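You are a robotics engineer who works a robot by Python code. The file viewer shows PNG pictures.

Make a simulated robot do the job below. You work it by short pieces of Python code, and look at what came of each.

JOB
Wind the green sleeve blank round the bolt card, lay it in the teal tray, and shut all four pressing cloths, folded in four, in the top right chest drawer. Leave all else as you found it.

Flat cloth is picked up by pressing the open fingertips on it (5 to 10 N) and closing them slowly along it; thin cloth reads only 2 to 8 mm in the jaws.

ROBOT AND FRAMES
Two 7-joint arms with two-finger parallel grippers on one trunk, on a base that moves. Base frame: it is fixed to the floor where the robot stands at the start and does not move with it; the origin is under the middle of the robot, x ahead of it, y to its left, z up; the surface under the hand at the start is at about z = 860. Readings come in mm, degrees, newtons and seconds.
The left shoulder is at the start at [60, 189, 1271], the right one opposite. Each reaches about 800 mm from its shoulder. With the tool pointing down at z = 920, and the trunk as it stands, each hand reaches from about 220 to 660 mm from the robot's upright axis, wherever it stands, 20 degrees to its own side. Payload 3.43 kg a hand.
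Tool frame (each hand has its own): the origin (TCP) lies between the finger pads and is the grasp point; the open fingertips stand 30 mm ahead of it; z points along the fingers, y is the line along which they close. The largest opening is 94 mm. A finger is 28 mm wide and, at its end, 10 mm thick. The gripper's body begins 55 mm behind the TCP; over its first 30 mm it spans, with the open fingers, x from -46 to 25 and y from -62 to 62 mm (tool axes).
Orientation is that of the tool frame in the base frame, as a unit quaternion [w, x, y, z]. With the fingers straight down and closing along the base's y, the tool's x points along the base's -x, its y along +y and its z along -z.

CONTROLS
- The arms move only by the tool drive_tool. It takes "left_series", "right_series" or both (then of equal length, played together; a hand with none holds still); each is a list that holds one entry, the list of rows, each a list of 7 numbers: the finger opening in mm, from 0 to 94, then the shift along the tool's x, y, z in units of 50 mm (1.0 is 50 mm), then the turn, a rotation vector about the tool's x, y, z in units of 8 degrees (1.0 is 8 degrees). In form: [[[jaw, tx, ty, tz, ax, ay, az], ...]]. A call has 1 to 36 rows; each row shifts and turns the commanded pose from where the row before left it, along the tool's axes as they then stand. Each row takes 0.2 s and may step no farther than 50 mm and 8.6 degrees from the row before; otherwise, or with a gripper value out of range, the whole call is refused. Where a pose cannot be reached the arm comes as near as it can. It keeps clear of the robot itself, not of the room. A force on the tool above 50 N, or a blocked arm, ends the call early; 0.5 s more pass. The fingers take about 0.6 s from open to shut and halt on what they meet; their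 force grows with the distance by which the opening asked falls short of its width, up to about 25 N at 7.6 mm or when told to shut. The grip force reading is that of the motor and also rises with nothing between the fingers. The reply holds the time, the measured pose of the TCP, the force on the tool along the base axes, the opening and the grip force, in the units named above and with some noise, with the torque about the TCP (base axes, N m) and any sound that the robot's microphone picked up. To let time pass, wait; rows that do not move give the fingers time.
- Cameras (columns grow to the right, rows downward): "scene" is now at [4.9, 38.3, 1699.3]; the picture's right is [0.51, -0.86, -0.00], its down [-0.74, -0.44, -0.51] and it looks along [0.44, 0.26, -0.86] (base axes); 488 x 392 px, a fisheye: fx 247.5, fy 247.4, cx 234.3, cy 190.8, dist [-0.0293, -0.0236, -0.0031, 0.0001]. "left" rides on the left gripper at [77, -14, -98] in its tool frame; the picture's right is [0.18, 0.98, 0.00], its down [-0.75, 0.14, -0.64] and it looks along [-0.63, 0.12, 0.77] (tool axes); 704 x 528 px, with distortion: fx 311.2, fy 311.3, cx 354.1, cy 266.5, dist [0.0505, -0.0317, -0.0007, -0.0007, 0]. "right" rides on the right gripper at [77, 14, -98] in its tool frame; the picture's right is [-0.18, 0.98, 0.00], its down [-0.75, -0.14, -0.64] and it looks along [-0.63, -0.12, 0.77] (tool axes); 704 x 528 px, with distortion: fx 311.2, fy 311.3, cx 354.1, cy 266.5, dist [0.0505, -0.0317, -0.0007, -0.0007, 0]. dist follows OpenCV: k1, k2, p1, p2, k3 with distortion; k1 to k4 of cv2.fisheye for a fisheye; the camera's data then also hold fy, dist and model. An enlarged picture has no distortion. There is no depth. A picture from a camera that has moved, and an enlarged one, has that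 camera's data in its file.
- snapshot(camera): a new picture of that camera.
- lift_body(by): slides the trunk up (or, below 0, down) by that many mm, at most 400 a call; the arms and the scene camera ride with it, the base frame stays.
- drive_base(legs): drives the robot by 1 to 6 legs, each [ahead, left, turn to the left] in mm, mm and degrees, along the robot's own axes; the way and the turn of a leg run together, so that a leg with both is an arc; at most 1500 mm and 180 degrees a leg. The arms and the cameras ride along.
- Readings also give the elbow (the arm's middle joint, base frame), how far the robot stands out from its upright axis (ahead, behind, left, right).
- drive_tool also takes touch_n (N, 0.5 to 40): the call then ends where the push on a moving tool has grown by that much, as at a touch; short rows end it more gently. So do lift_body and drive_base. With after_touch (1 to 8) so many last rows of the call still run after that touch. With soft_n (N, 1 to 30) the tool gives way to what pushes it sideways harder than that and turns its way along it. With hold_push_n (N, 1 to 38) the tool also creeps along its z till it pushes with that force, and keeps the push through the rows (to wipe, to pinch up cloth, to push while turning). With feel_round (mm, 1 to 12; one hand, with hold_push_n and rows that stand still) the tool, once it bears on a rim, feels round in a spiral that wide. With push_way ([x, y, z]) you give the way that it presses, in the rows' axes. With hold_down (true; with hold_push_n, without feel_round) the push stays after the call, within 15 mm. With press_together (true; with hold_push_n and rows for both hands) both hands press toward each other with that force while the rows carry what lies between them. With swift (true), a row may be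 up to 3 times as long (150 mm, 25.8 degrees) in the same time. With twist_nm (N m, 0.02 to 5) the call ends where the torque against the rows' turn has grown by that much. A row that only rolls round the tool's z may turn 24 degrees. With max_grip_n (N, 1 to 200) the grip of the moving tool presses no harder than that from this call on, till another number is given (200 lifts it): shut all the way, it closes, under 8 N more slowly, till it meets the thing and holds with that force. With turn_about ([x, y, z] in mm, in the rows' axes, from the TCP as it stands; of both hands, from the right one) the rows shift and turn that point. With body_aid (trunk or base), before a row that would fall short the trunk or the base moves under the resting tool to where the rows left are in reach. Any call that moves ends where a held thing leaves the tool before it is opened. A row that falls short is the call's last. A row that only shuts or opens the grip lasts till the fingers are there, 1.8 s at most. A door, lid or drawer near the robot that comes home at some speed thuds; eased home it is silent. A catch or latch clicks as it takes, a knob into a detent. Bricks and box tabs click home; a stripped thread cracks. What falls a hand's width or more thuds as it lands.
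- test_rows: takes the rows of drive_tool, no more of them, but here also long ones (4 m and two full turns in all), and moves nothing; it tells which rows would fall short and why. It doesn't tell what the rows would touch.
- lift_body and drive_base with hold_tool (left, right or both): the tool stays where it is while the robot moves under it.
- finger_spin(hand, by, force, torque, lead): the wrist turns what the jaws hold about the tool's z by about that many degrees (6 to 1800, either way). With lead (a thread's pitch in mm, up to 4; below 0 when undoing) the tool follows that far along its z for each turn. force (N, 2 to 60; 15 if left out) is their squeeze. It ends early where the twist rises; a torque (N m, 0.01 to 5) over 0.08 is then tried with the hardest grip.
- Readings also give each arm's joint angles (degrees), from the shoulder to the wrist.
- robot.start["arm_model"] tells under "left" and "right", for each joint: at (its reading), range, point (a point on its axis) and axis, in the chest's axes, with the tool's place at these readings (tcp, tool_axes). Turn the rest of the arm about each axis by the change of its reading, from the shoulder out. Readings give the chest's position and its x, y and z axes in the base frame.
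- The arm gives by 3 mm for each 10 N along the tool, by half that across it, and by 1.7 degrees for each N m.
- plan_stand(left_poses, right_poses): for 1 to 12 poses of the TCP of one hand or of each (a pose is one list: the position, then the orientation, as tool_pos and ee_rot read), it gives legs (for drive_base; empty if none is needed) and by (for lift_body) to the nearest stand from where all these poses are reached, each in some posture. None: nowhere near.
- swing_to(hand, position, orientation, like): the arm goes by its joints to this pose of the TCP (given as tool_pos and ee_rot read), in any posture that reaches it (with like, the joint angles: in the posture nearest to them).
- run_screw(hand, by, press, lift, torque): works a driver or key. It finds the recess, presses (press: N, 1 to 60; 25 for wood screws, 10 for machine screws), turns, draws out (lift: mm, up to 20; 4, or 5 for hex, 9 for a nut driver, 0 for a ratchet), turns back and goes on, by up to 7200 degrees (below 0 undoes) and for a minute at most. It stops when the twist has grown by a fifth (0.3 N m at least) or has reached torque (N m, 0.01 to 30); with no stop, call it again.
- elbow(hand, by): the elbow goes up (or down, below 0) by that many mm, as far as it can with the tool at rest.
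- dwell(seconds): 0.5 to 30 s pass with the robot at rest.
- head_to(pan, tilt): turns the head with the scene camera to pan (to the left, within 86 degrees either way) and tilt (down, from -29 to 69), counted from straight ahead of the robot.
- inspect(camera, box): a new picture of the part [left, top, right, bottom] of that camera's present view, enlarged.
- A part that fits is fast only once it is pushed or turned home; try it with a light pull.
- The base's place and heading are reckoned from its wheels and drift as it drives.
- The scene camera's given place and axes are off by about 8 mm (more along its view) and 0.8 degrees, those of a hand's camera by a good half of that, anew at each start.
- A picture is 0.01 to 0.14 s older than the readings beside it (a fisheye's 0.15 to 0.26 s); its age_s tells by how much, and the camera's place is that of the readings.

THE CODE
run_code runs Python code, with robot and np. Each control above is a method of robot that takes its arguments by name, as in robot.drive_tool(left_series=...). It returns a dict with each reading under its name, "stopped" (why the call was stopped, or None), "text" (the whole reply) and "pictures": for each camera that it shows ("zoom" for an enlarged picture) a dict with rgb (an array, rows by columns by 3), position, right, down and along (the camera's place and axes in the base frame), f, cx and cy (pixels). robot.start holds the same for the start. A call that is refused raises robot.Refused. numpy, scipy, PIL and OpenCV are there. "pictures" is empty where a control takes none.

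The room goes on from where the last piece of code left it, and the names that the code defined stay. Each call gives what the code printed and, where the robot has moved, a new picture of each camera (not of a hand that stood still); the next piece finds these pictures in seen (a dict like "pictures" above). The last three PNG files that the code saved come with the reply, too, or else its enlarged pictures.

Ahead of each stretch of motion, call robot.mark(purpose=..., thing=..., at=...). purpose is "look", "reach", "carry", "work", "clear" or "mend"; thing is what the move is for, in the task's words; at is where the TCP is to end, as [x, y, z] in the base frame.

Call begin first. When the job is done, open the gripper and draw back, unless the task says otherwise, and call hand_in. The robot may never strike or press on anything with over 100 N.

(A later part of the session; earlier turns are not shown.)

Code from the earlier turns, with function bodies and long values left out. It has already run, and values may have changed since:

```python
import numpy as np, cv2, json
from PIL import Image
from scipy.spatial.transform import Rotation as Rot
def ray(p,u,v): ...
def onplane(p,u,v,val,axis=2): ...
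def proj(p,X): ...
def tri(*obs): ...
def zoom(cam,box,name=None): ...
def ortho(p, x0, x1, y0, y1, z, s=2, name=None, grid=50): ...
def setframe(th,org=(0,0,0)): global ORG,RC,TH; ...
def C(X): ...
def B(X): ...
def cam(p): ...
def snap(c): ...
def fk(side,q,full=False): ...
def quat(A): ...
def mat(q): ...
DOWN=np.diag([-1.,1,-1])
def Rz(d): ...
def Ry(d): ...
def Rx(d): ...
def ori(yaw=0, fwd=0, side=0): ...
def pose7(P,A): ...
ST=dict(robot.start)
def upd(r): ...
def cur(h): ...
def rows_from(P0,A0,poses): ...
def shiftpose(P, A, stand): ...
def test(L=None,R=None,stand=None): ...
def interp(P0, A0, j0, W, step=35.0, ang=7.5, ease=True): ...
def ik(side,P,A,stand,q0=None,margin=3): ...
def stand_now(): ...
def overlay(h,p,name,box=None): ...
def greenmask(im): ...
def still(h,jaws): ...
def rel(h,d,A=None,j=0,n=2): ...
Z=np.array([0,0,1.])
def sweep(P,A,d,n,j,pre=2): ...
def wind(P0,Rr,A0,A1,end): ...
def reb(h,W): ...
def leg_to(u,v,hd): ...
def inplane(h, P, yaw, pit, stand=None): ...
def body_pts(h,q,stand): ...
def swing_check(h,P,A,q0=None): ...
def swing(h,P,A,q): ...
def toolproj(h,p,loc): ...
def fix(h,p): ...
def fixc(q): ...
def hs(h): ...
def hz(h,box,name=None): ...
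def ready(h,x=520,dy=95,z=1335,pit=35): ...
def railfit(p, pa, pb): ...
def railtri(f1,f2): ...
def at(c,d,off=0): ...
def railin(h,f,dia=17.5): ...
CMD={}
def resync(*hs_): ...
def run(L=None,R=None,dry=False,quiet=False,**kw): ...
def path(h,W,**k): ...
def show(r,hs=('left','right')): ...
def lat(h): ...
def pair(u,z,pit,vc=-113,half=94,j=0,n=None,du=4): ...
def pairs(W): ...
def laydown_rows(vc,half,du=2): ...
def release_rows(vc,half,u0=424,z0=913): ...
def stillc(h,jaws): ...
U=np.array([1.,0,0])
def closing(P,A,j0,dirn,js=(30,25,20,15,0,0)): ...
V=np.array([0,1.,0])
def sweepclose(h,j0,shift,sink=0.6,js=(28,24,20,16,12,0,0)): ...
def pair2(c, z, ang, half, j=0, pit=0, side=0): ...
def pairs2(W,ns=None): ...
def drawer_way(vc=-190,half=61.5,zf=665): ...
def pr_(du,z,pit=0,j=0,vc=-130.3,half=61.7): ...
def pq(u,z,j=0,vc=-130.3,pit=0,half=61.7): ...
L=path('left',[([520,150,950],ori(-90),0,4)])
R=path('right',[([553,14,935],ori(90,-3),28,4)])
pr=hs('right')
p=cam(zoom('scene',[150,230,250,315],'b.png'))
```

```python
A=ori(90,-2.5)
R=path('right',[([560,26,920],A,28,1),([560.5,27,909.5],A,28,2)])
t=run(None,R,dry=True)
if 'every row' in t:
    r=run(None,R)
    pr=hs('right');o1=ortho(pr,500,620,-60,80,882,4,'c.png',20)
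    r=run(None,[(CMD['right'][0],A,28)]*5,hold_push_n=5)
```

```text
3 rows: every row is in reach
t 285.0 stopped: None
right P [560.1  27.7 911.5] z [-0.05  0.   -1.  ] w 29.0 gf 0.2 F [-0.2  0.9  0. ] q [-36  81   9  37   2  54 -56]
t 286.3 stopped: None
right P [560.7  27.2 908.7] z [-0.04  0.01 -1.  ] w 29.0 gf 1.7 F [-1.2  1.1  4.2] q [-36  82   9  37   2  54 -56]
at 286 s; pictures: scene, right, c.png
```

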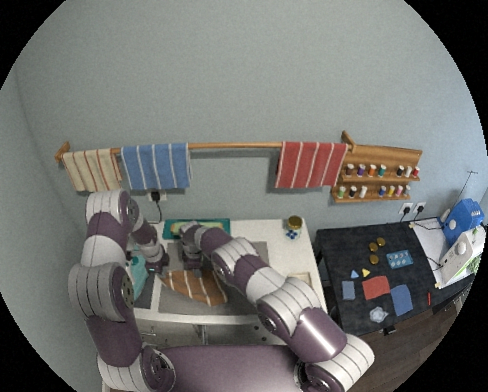

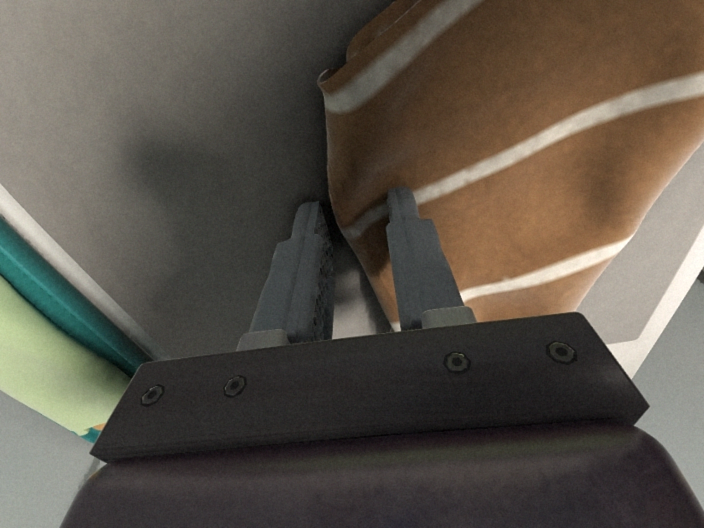

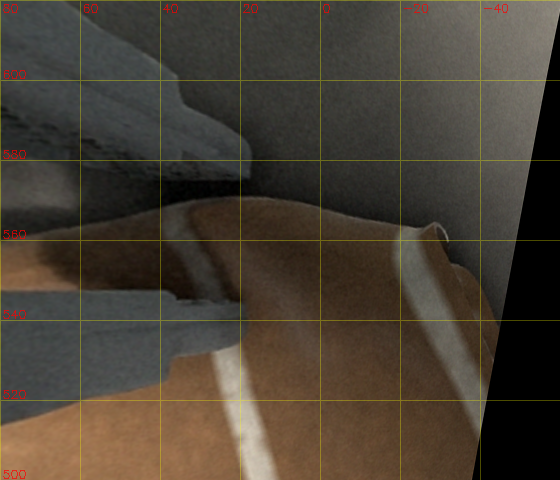

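```python
r=run(None,sweepclose('right',28,-U*9,js=(24,20,16,12,0,0)))
P=cur('right')[0]
if ST['right_width']>1.5:
    R=path('right',[(P+Z*6,A,0,1),([540,22,945],ori(90),0,1),([528,5,1000],ori(90,1),0,2),([535,-40,1070],ori(90,4),0,3),([565,-110,1125],ori(90,8),0,3),([592,-170,1135],ori(90,10),0,3)])
    L=path('left',[([520,150,953],ori(-90),0,1),([522,155,970],ori(-90),0,1),([524,152,1010],ori(-90,1),0,2),([533,116,1072],ori(-90,4),0,3),([563,49,1125],ori(-90,8),0,3),([590,-10,1135],ori(-90,10),0,3)])
    t=run(L,R,dry=True)
    r=run(L,R)
    p=cam(zoom('scene',[180,215,290,305],'b.png'))
```

```text
t 287.5 stopped: None
right P [553.4  28.7 909.3] z [-0.04  0.01 -1.  ] w 4.0 gf 4.6 F [1.4 3.3 6.6] q [-36  79  12  40   2  51 -55]
13 rows: every row is in reach
t 290.6 stopped: None
left P [ 590.8  -12.1 1135.3] z [ 0.17  0.   -0.99] w 8.8 gf 25.5 F [ 0.1 -4.  -0.2] q [-12  27  21  82  -4  40 -75]
right P [ 590.7 -170.7 1136.1] z [ 0.18 -0.   -0.98] w 3.5 gf 2.8 F [-1.   3.8 -1.2] q [-16  27  24  78  -5  41 -70]
at 291 s; pictures: scene, right, left, b.png
```

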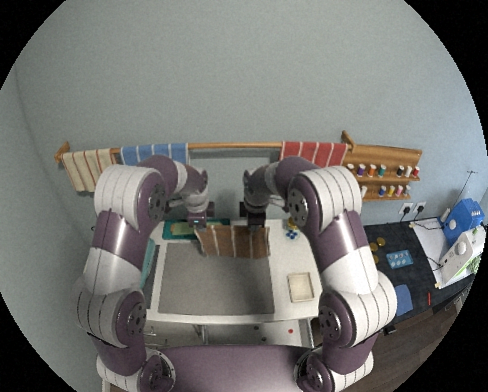

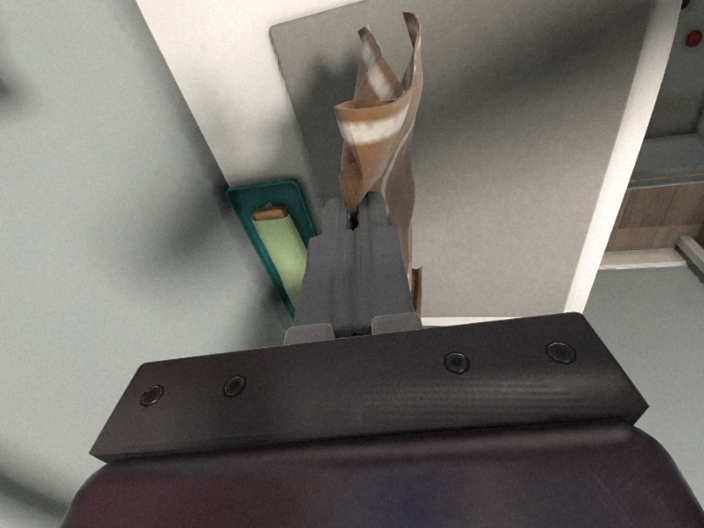

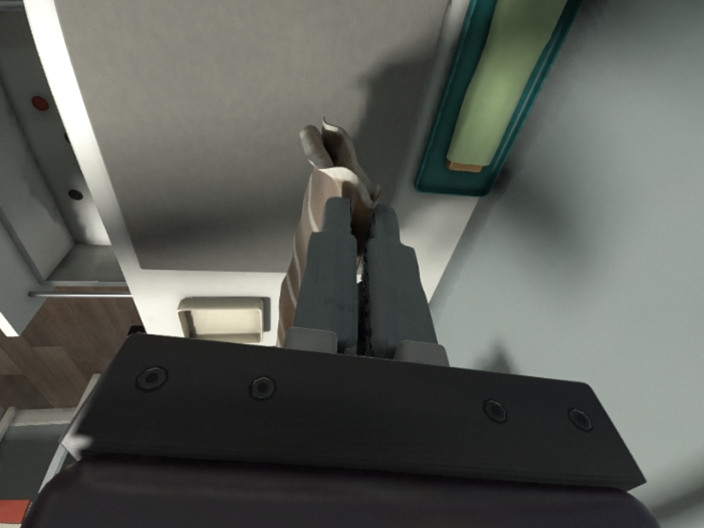

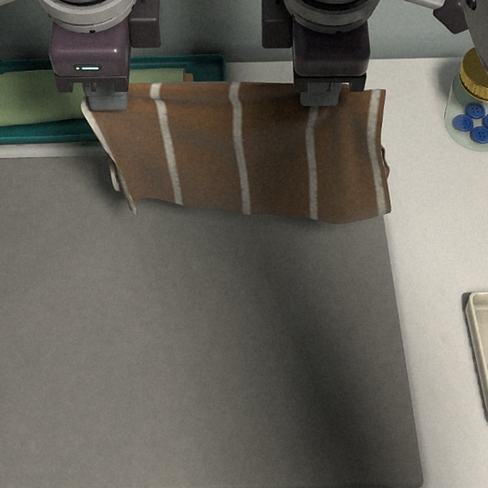

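```python
a=hz('right',[320,0,440,160],'a.png')
b=hz('left',[275,100,405,230],'c.png')
p=cam(zoom('scene',[185,215,285,275],'b.png'))
print(a['rgb'].shape,b['rgb'].shape,p['rgb'].shape)
```

```text
(525, 704, 3) (525, 704, 3) (488, 488, 3)
at 293 s; pictures: a.png, c.png, b.png
```

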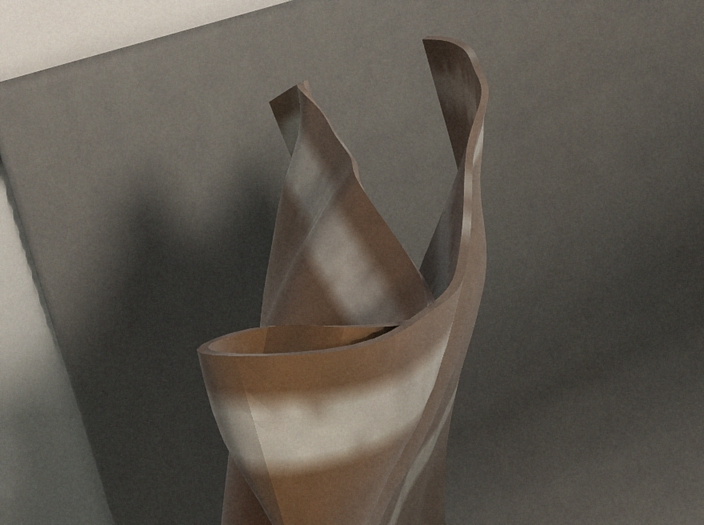

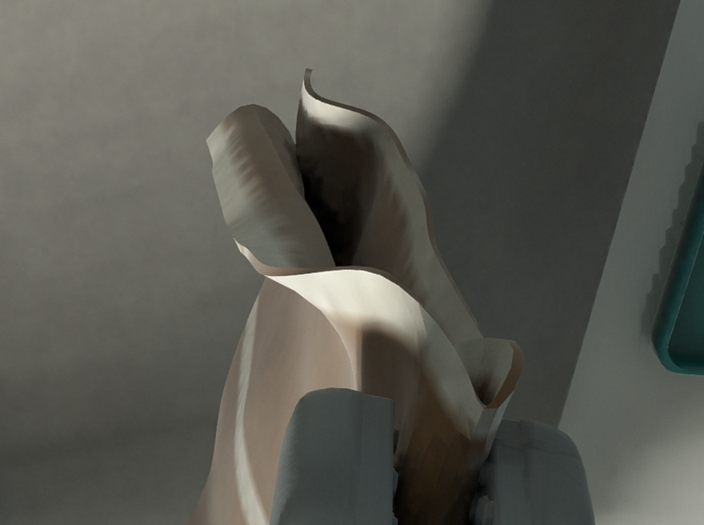

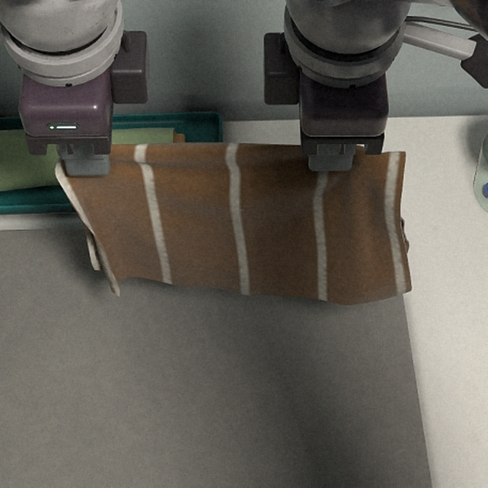

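```python
print('R front',tri((a,423,40),(p,411,289)))
print('R back ',tri((a,270,102),(p,407,252)))
print('L front',tri((b,207,143),(p,118,295)))
print('L back ',tri((b,308,70),(p,97,270)))
print('R crest',tri((a,200,350),(p,405,153)))
for z in (930,945,960): print(z,onplane(a,423,40,z).round(),onplane(a,270,102,z).round(),onplane(b,207,143,z).round(),onplane(b,308,70,z).round())
```

```text
R front (array([ 578.4, -234.6,  971.5]), [1.1, 1.1])
R back  (array([ 607.5, -232.4,  978.8]), [2.8, 2.8])
L front (array([576.1, -17.2, 971.5]), [4.3, 4.3])
L back  (array([5.933e+02, 1.000e-01, 9.780e+02]), [3.8, 3.8])
R crest (array([ 594.2, -218.2, 1113.4]), [1.0, 1.0])
930 [ 582. -232.  930.] [ 618. -227.  930.] [582. -35. 930.] [603. -16. 930.]
945 [ 581. -233.  945.] [ 615. -228.  945.] [581. -30. 945.] [600. -12. 945.]
960 [ 580. -233.  960.] [ 612. -229.  960.] [580. -25. 960.] [598.  -8. 960.]
at 293 s; pictures: none, as the robot has not moved
```

```python
robot.mark(purpose='carry',thing='brown pressing cloth',at=list(B([424,-100,914])))
hf=77.5
W=[pair(612,1085,8,-64,hf,n=3,du=2),pair(603,1058,7,-62,hf,n=2,du=2),pair(565,1020,4,-70,hf,n=2,du=2),pair(503,972,1,-82,hf,n=3,du=2),pair(452,932,0,-94,hf,n=3,du=2),pair(426,914,0,-100,hf,n=2,du=2)]
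L,R=pairs(W)
run(L,R,dry=True)
r=run(L,R)
pl=hs('left');pr=hs('right')
o1=ortho(pl,380,640,-260,40,882,2,None,20);o2=ortho(pr,380,640,-260,40,882,2,None,20)
Image.fromarray(np.hstack([o1,o2])).save('c.png')
```

```text
15 rows: every row is in reach
t 296.2 stopped: None
left P [426.2 -21.6 913.2] z [ 0.   -0.01 -1.  ] w 8.5 gf 25.0 F [-0.  -1.1  0.2] q [-19  38  43  94   4   5 -75]
right P [ 427.  -177.9  914.7] z [ 0.01 -0.01 -1.  ] w 3.5 gf 3.0 F [0.2 2.2 0.1] q [-22  36  46  91  -5   7 -63]
at 296 s; pictures: scene, right, left, c.png
```

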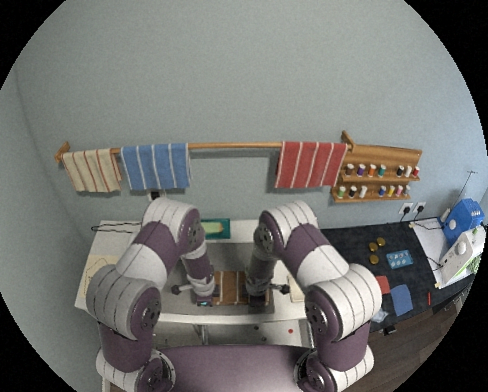

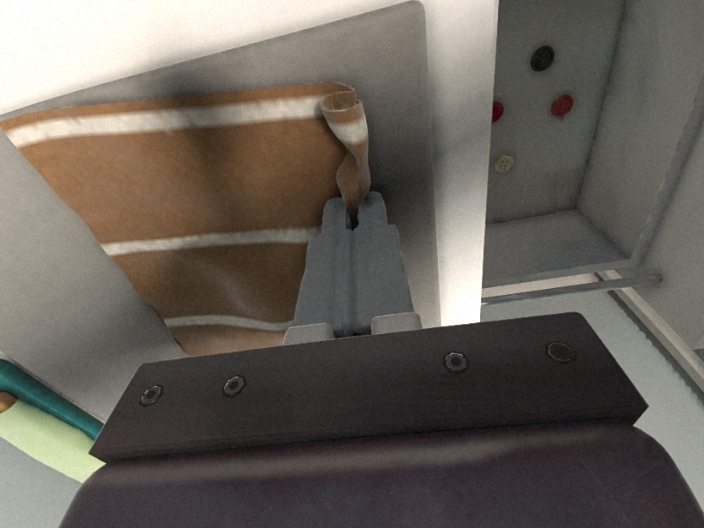

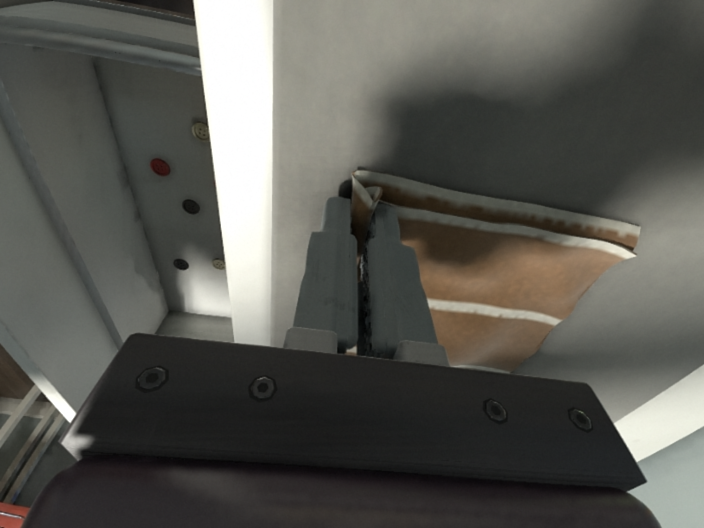

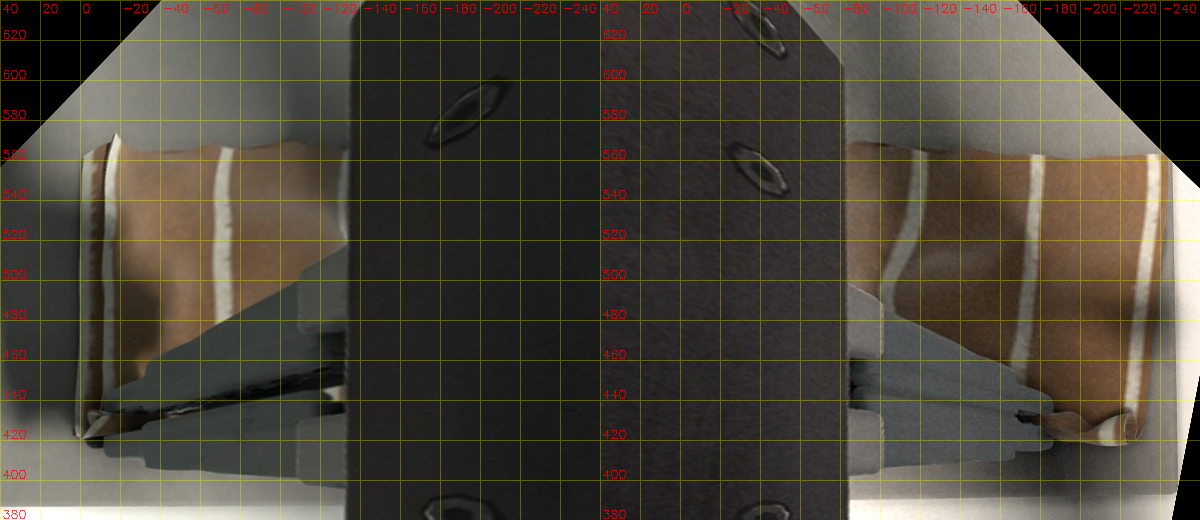

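```python
robot.mark(purpose='reach',thing='brown pressing cloth',at=list(B([485,-16,908])))
L,R=pairs(release_rows(-100,77.5,426,913))
W=[pair2((400,-95),962,82,75,32),pair2((440,-65),975,50,68,36),pair2((475,-30),970,15,63,38),pair2((485,-18),950,0,62,38)]
L2=interp(L[-1][0],L[-1][1],28,[w[0]+(n,) for w,n in zip(W,(1,4,5,2))]);R2=interp(R[-1][0],R[-1][1],28,[w[1]+(n,) for w,n in zip(W,(1,4,5,2))])
L+=L2;R+=R2
t=run(L,R,dry=True)
if 'every row' in t:
    r=run(L,R)
    pl=hs('left');pr=hs('right')
    o1=ortho(pl,380,620,-260,40,882,2,None,20);o2=ortho(pr,380,620,-260,40,882,2,None,20)
    Image.fromarray(np.hstack([o1,o2])).save('c.png')
```

```text
16 rows: every row is in reach
t 300.0 stopped: None
left P [547.4 -16.6 949.9] z [-0. -0. -1.] w 37.5 gf 0.1 F [-0.1  0.1  0.1] q [ -13   48   28   76    0   27 -167]
right P [422.2 -18.  949.4] z [-0.   -0.01 -1.  ] w 37.5 gf 0.1 F [-0.1  0.4 -0.7] q [-43  40  38  77  -1  25  44]
at 300 s; pictures: scene, right, left, c.png
```

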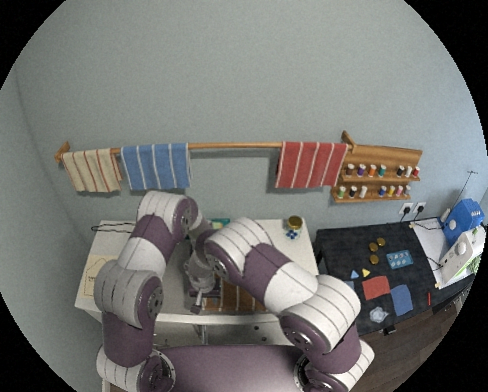

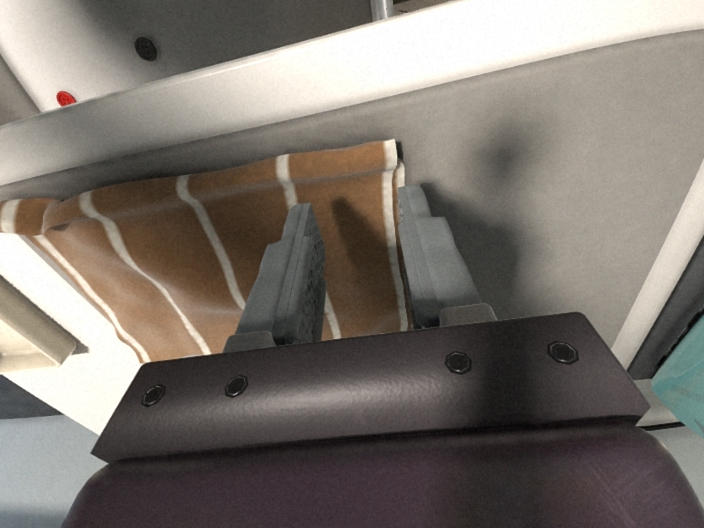

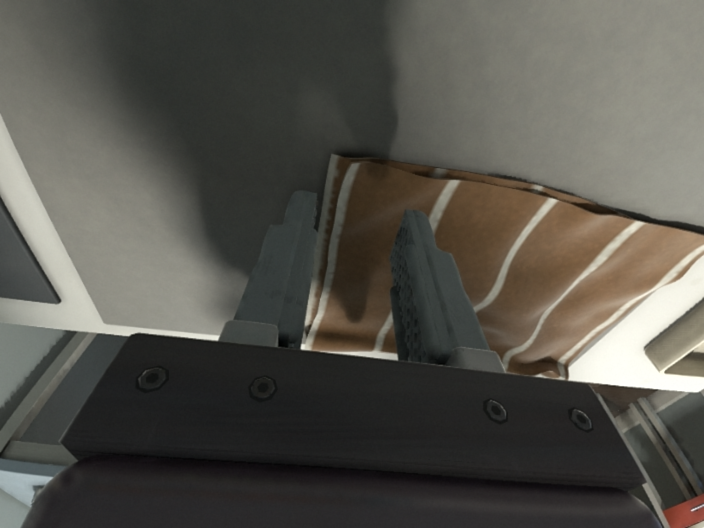

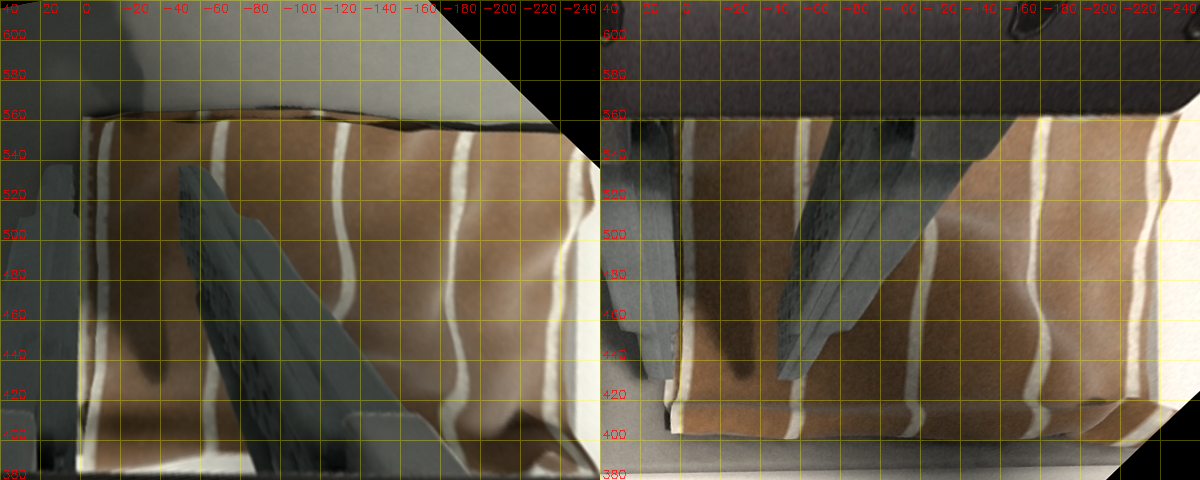

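```python
b=hz('right',[0,150,140,260],'b.png')
AL=ori(-180,0,-3);AR=ori(0,0,-3)
L=path('left',[([542,-15,925],AL,36,1),([541.5,-15,909.5],AL,36,2)]);R=path('right',[([420.5,-5,925],AR,33,1),([420,-4.5,909.5],AR,33,2)])
t=run(L,R,dry=True)
if 'every row' in t:
    r=run(L,R)
    r=run([(CMD['left'][0],AL,36)]*5,[(CMD['right'][0],AR,33)]*5,hold_push_n=5)
    pl=hs('left');pr=hs('right')
    o1=ortho(pl,490,590,-70,30,880,4,None,20);o2=ortho(pr,380,480,-70,30,880,4,None,20)
    Image.fromarray(np.hstack([o1,o2])).save('c.png')
```

```text
3 rows: every row is in reach
t 302.2 stopped: None
left P [542.6 -14.3 909.1] z [ 0.   -0.03 -1.  ] w 37.5 gf 0.0 F [0.1 0.1 0.1] q [ -12   53   30   74    4   23 -171]
right P [419.4  -4.2 908.5] z [ 0.   -0.06 -1.  ] w 32.5 gf 0.0 F [-0.3  0.9 -0.5] q [-46  50  36  70  -6  26  51]
t 302.7 stopped: None
left P [542.5 -14.5 909.2] z [ 0.   -0.03 -1.  ] w 37.5 gf 0.0 F [0.  0.1 0.1] q [ -12   53   30   74    4   23 -171]
right P [419.2  -4.8 907. ] z [ 0.   -0.06 -1.  ] w 32.5 gf 0.0 F [0.  0.7 0.5] q [-46  50  36  70  -6  26  51]
at 303 s; pictures: scene, right, left, b.png, c.png
```

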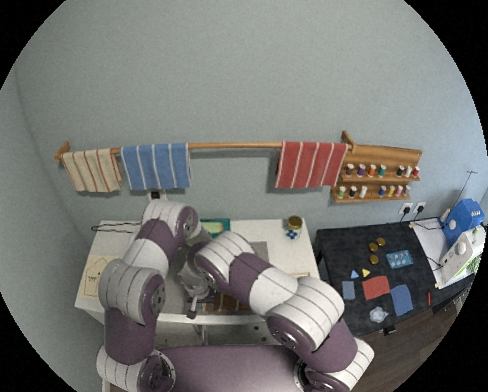

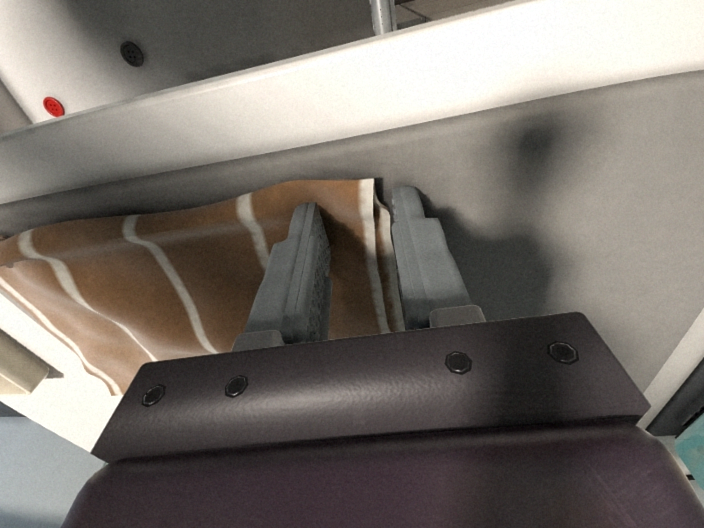

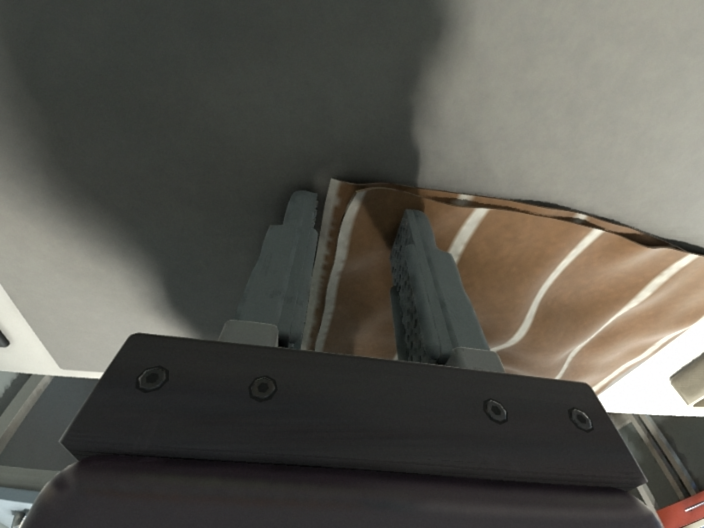

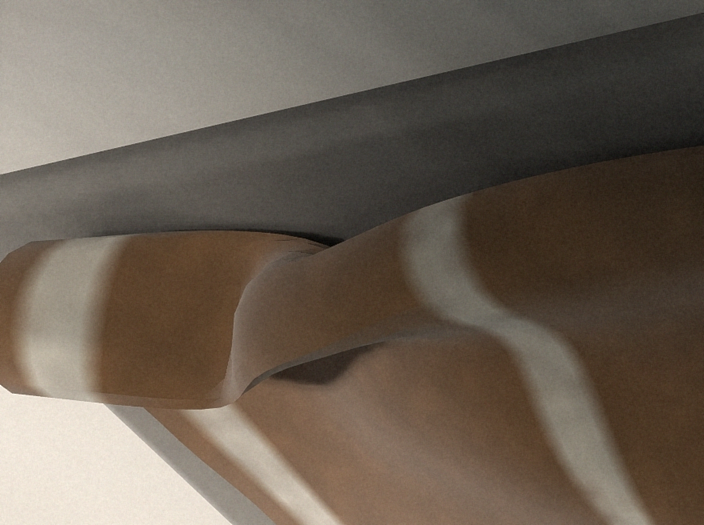

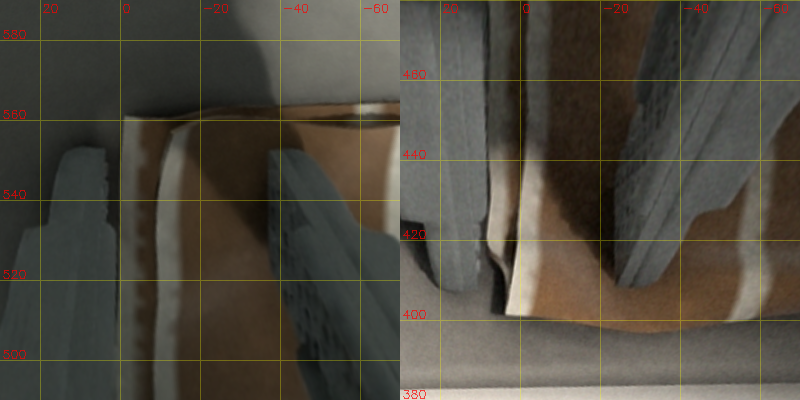

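```python
AL=ori(-178,0,-2.5)
r=run([(np.array([541.5,-15.5,906.0]),AL,36)]*3,[(np.array([420,-4.5,905.3]),AR,33)]*3)
```

```text
t 303.4 stopped: None
left P [542.4 -14.6 909.2] z [ 0.   -0.03 -1.  ] w 37.5 gf 0.1 F [0.  0.2 0.2] q [ -12   53   30   74    4   23 -171]
right P [419.7  -4.7 907. ] z [ 0.   -0.05 -1.  ] w 32.5 gf 0.1 F [-1.5  0.3  2. ] q [-46  50  36  70  -5  26  50]
at 303 s; pictures: scene
```

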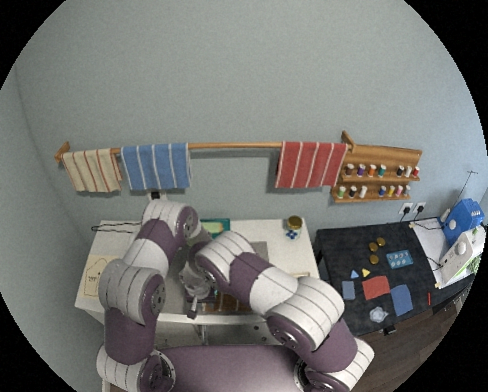

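```python
print(r['text'])
resync('left')
P,A=cur('left')
print(Rot.from_matrix(A@DOWN.T).as_euler('zyx',degrees=True))
for dp,yaw in (((0,0,-3),-180),((0,-3,-3),-178),((3,0,-3),-178),((0,0,-3),-172),((5,-3,-3),-172)):
    print(dp,yaw,test([(P+np.array(dp),ori(yaw,0,-2),36)],None))
print(test([(P+np.array([0,0,-3]),ori(-176,0,-2),36)],[(cur('right')[0],cur('right')[1],33)]))
```

```text
clock: 303.4
left_tool_pos: [533.6, 98.5, 909.2]
left_ee_rot: [0.015, 0.994, 0.11, 0.004]
left_force: [0.0, 0.2, 0.2]
left_mean force: [-0.04, 0.09, 0.07]
left_torque: [-0.04, 0.01, -0.01]
left_width: 37.5
left_finger_force: 0.1
left_joint angles: [-12.2, 52.9, 29.9, 73.7, 4.1, 22.9, -170.9]
left_elbow: [390.2, 104.0, 1350.1]
right_tool_pos: [411.5, 82.7, 907.0]
right_ee_rot: [0.003, -0.104, 0.994, -0.026]
right_force: [-1.5, 0.0, 2.0]
right_mean force: [-1.59, 0.08, 2.09]
right_torque: [-0.07, 0.0, 0.03]
right_width: 32.5
right_finger_force: 0.1
right_joint angles: [-45.5, 49.8, 36.5, 69.9, -5.1, 25.8, 50.1]
right_elbow: [332.0, -26.9, 1346.1]
left joints allow a turn about the tool's z of: [0.0, -340.0]
right joints allow a turn about the tool's z of: [120.0, -40.0]
trunk travel left (down, up): [-840.0, 150.0]
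robot x, y, heading: [86.2, -93.8, 11.9]
stands out: [580.0, 260.0, 270.0, 280.0]
chest position: [83.9, -90.4, 1268.0]
chest axes: [[0.9784, 0.2067, -0.0016], [-0.2067, 0.9784, -0.0006], [0.0014, 0.0009, 1.0]]
head pan, tilt: [0.1, 42.0]
[-179.3746093    -0.28575084   -1.75557933]
(0, 0, -3) -180 every row is in reach
(0, -3, -3) -178 every row is in reach
(3, 0, -3) -178 every row is in reach
(0, 0, -3) -172 every row is in reach
(5, -3, -3) -172 every row is in reach
every row is in reach
at 303 s; pictures: scene
```

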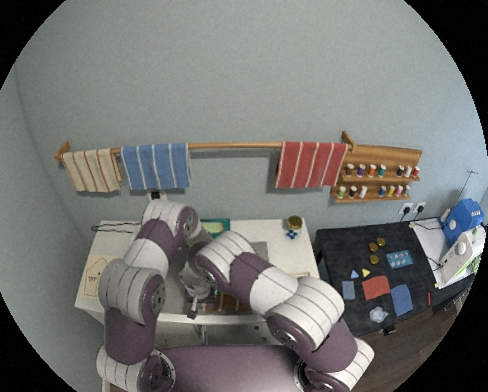

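```python
AL=ori(-176,0,-2.5)
r=run(interp(*CMD['left'],36,[([543.5,-16,906.0],AL,36,2),([543.5,-16,906.0],AL,36,1)]),None)
```

```text
t 304.7 stopped: None
left P [543.3 -16.3 906.6] z [ 0.   -0.05 -1.  ] w 34.8 gf 0.0 F [-0.  -0.2  0.7] q [ -12   54   30   73    7   23 -170]
at 305 s; pictures: scene, left
```

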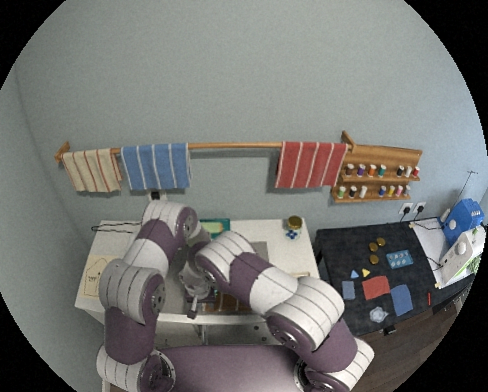

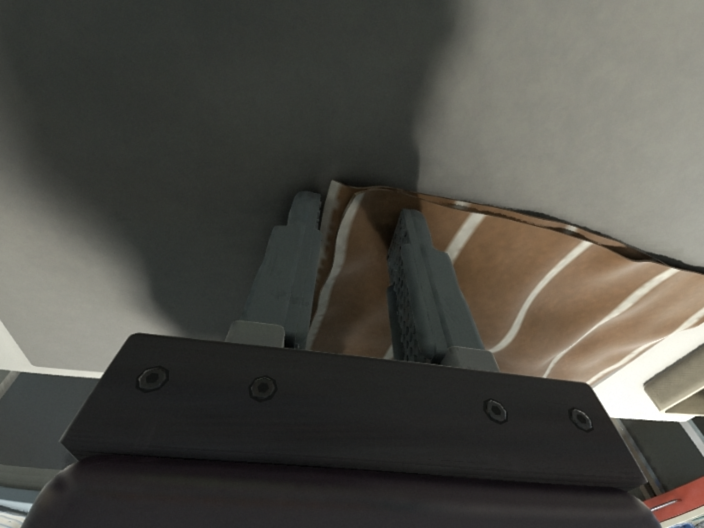

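```python
pl=hs('left');o1=ortho(pl,490,590,-70,30,878,6,'c.png',20)
r=run([(CMD['left'][0],AL,35)]*4,[(CMD['right'][0],AR,33)]*4,hold_push_n=5)
if (np.array(ST['left_force'])[2]>2.5) and (np.array(ST['right_force'])[2]>2):
    r=run(sweepclose('left',35,-V*12,js=(30,25,20,16,12,0,0)),sweepclose('right',33,-V*11,js=(28,24,20,16,12,0,0)))
```

```text
t 305.6 stopped: None
left P [543.3 -16.5 905.7] z [ 0.   -0.05 -1.  ] w 34.5 gf 0.0 F [-0.6  0.4  4.9] q [ -12   54   30   73    7   23 -171]
right P [419.8  -4.2 906.8] z [ 0.   -0.05 -1.  ] w 32.2 gf 0.1 F [ 0.2 -1.   4.6] q [-46  50  36  70  -5  26  50]
t 307.1 stopped: None
left P [544.2 -26.1 906.6] z [ 0.   -0.04 -1.  ] w 4.2 gf 8.1 F [-0.3  4.8 10.3] q [ -13   54   29   72    6   24 -168]
right P [420.4 -12.4 907.2] z [ 0.   -0.05 -1.  ] w 7.2 gf 15.3 F [-1.   3.7  6.7] q [-44  49  37  71  -5  24  49]
at 307 s; pictures: scene, right, left, c.png
```

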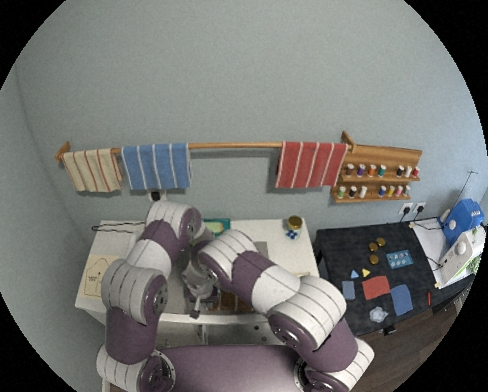

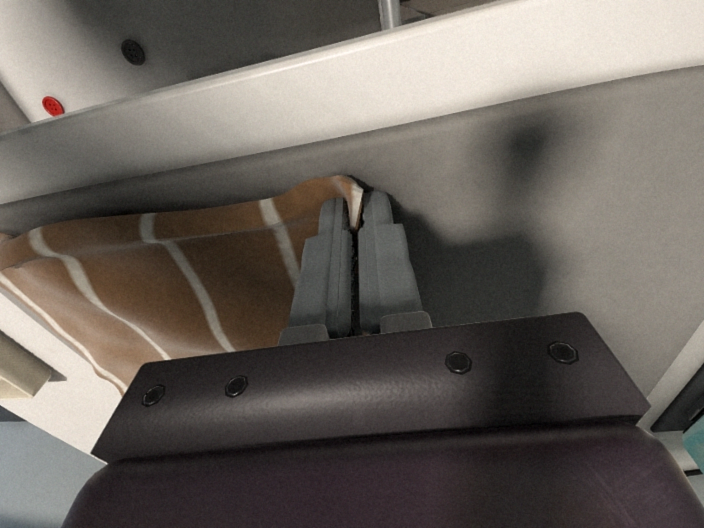

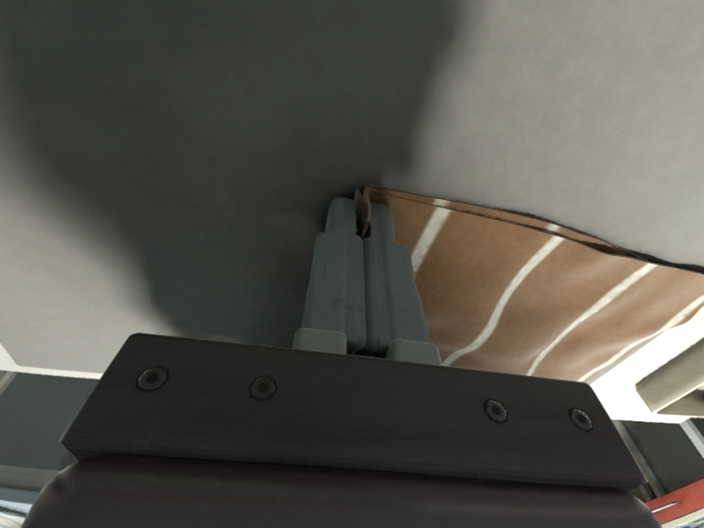

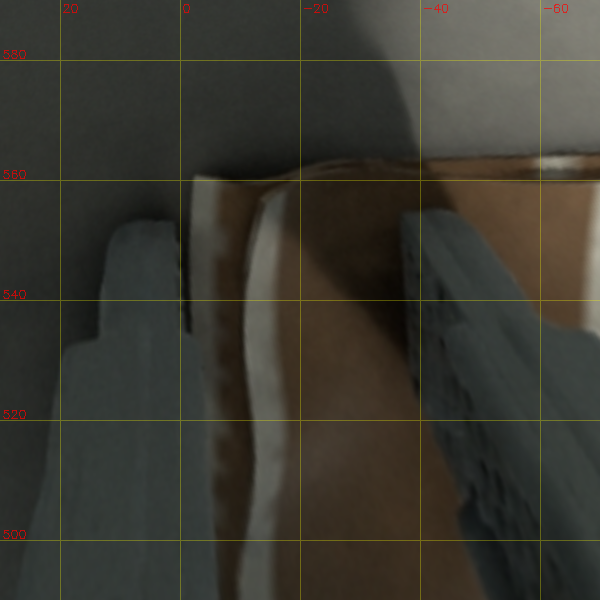

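```python
robot.mark(purpose='work',thing='brown pressing cloth',at=list(B([482,-218,920])))
def valley(PL,PR,mL,mR,Rend=95,zt_=880,sgn=-1,yawL=-180,ths=(3,12,26,42,58,74,90,106,122,137,151,163,173)):
    out=[]
    for P,m,yaw in((PL,mL,yawL),(PR,mR,0)):
        R0=abs(P[1]-m);W=[]
        for th in ths:
            s=th/ths[-1];R_=R0+(Rend-R0)*min(1,s*2)
            y=yaw if yaw==0 else -176+(yaw+176)*min(1,s*2)
            W.append((np.array([P[0],m-sgn*R_*np.cos(np.radians(th)),zt_+30+R_*np.sin(np.radians(th))-(3 if th<5 else 0)]),ori(y,0,sgn*3*max(0,1-s*3)),0))
        out.append(W)
    return out
L,R=valley(np.array([543.6,-27.5,0]),np.array([420.4,-14,0]),-130,-116)
print([w[0].round() for w in L])
t=run(L,R,dry=True)
if 'every row' in t:
    r=run(L,R)
    pl=hs('left');pr=hs('right')
    o1=ortho(pl,380,620,-300,-60,884,2,None,20);o2=ortho(pr,380,620,-300,-60,884,2,None,20)
    Image.fromarray(np.hstack([o1,o2])).save('c.png')
```

```text
[array([544., -28., 912.]), array([544., -31., 931.]), array([544., -40., 954.]), array([544., -57., 976.]), array([544., -78., 993.]), array([ 544., -104., 1002.]), array([ 544., -130., 1005.]), array([ 544., -156., 1001.]), array([ 544., -180.,  991.]), array([ 544., -199.,  975.]), array([ 544., -213.,  956.]), array([ 544., -221.,  938.]), array([ 544., -224.,  922.])]
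13 rows: left hand would fall short: row 13 (row 13: the arm would meet the other arm; short by 4.0 mm and 0.0 degrees; no clear posture reaches the last pose from here; it does with the base 0.0 mm ahead and -100.0 to the left and the trunk moved by -150.0; with body_aid the robot looks for a place from which the rows are in reach)
at 307 s; pictures: scene
```

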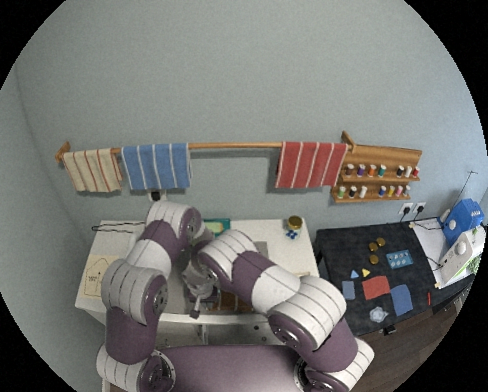

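```python
def valley_pts(P,m,yaw,ths,Rend=95,sgn=-1,zt_=880):
    R0=abs(P[1]-m);W=[]
    for th in ths:
        s=th/173;R_=R0+(Rend-R0)*min(1,s*2.7)
        y=yaw if yaw==0 else -176+(yaw+176)*min(1,s*2.7)
        W.append((np.array([P[0],m-sgn*R_*np.cos(np.radians(th)),zt_+30+R_*np.sin(np.radians(th))-(3 if th<5 else 0)]),ori(y,0,sgn*3*max(0,1-s*3)),0))
    return W
PL0,PR0=np.array([543.6,-27.5,0]),np.array([420.4,-14,0])
t1=(3,12,26,41,55,66)
r=run(valley_pts(PL0,-130,-180,t1),valley_pts(PR0,-116,0,t1))
st=stand_now()
r=upd(robot.drive_base(legs=[leg_to(st[0],st[1]-78,0)]));resync();show(r);print(stand_now())
t2=(127,140,152,163,173)
L,R=valley_pts(PL0,-130,-180,t2),valley_pts(PR0,-116,0,t2)
t=run(L,R,dry=True)
pl=hs('left');pr=hs('right')
o1=ortho(pl,380,620,-300,-60,884,2,None,20);o2=ortho(pr,380,620,-300,-60,884,2,None,20)
Image.fromarray(np.hstack([o1,o2])).save('c.png')
```

```text
t 309.2 stopped: None
left P [543.3 -92.7 996.4] z [-0.    0.01 -1.  ] w 3.5 gf 5.3 F [-0.7  0.1 -0.1] q [ -23   45   25   76    0   35 -157]
right P [421.2 -77.6 996.1] z [-0. -0. -1.] w 3.8 gf 7.2 F [ 0.5  0.5 -0.3] q [-36  27  40  89   0  23  36]
t 310.9 stopped: None
left P [ 543.  -171.9  996.1] z [-0.    0.01 -1.  ] w 3.5 gf 6.4 F [-0.6  0.4  0. ] q [ -23   45   25   76    0   35 -157]
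right P [ 421.  -156.2  996.1] z [-0. -0. -1.] w 3.8 gf 6.6 F [ 0.5  0.5 -0.9] q [-36  27  40  89   0  23  36]
(np.float64(65.4), np.float64(-181.8), np.float64(-0.1), 1267.8)
5 rows: left hand would fall short: row 4 (row 4: the arm would meet the other arm; short by 13.0 mm and 0.0 degrees; the last pose is in reach with the trunk moved by -150.0 mm; with body_aid the robot looks for a place from which the rows are in reach)
at 311 s; pictures: scene, right, left, c.png
```

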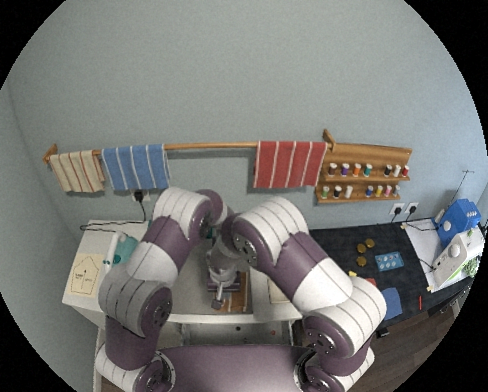

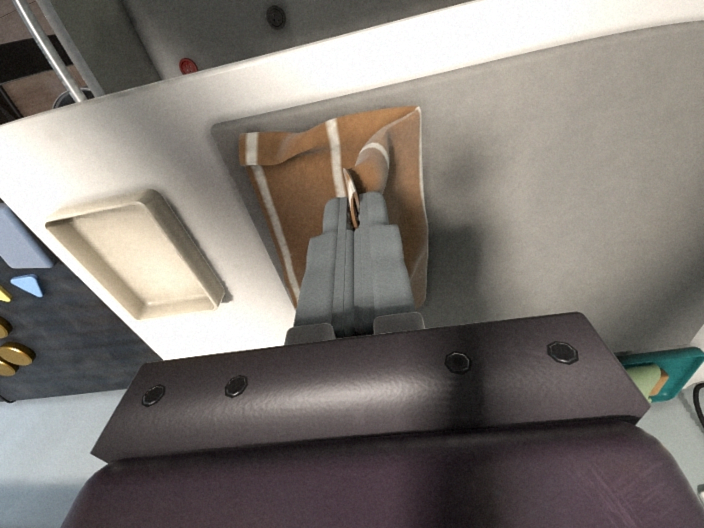

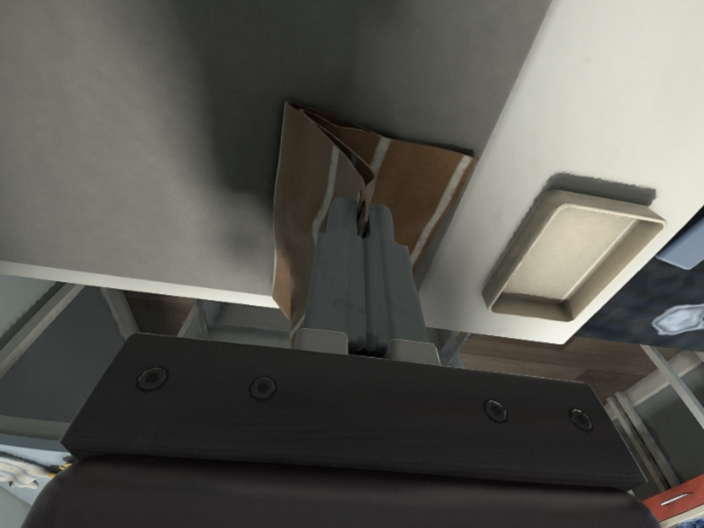

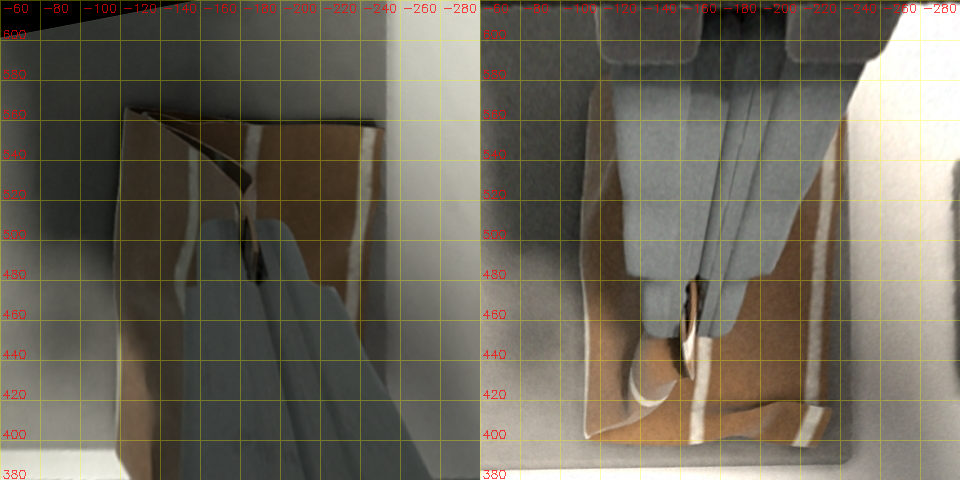

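```python
st=stand_now()
def endrows(fw=0,sd=0,sdl=0):
    Ls=valley_pts(PL0,-130,-180,t2);Rs=valley_pts(PR0,-116,0,t2)
    for dv,z in((-3,918),(-14,918),(-28,918),(-33,940)):
        Ls.append((np.array([543.6,-224+dv,z]),ori(-180),20));Rs.append((np.array([420.4,-210+dv,z]),ori(0),20))
    A=ori(0,fw,sd);Al=ori(-180,0,sdl)
    Rs=[(p+(DOWN[:,2]-A[:,2])*30,A,j) for p,a,j in Rs];Ls=[(p+(DOWN[:,2]-Al[:,2])*30,Al,j) for p,a,j in Ls]
    return Ls,Rs
for dz in (0,-50,-100,-150):
    for fw,sd,sdl in((0,0,0),(6,0,0),(0,6,-6)):
        print(dz,fw,sd,sdl,test(*endrows(fw,sd,sdl),stand=(st[0],st[1],st[2],st[3]+dz))[:130])
```

```text
0 0 0 0 left hand would fall short: row 4 (row 4: the arm would meet the other arm; short by 13.0 mm and 0.0 degrees; no clear posture rea
0 6 0 0 every row is in reach
0 0 6 -6 every row is in reach
-50 0 0 0 every row is in reach
-50 6 0 0 every row is in reach
-50 0 6 -6 every row is in reach
-100 0 0 0 every row is in reach
-100 6 0 0 every row is in reach
-100 0 6 -6 every row is in reach
-150 0 0 0 every row is in reach
-150 6 0 0 every row is in reach
-150 0 6 -6 every row is in reach
at 311 s; pictures: scene
```

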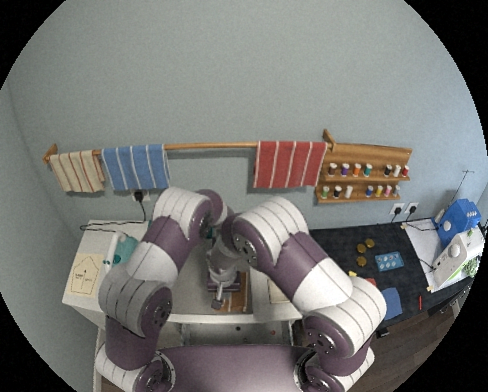

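```python
Ls,Rs=endrows(6,0,0)
Rs[0]=(Rs[0][0]+U*1.5,ori(0,3),0)
r=run(Ls[:5],Rs[:5])
pl=hs('left');pr=hs('right')
o1=ortho(pl,380,620,-300,-60,884,2,None,20);o2=ortho(pr,380,620,-300,-60,884,2,None,20)
Image.fromarray(np.hstack([o1,o2])).save('c.png')
```

```text
t 312.5 stopped: None
left P [ 543.2 -224.1  921.7] z [-0.  0. -1.] w 3.5 gf 6.4 F [-3.2  0.5  0.1] q [ -28   60   23   63    0   34 -152]
right P [ 418.6 -209.6  921.8] z [ 0.1   0.   -0.99] w 4.0 gf 6.8 F [ 3.  -0.3 -0.7] q [-31  27  59  82 -27   7  57]
at 312 s; pictures: scene, right, left, c.png
```

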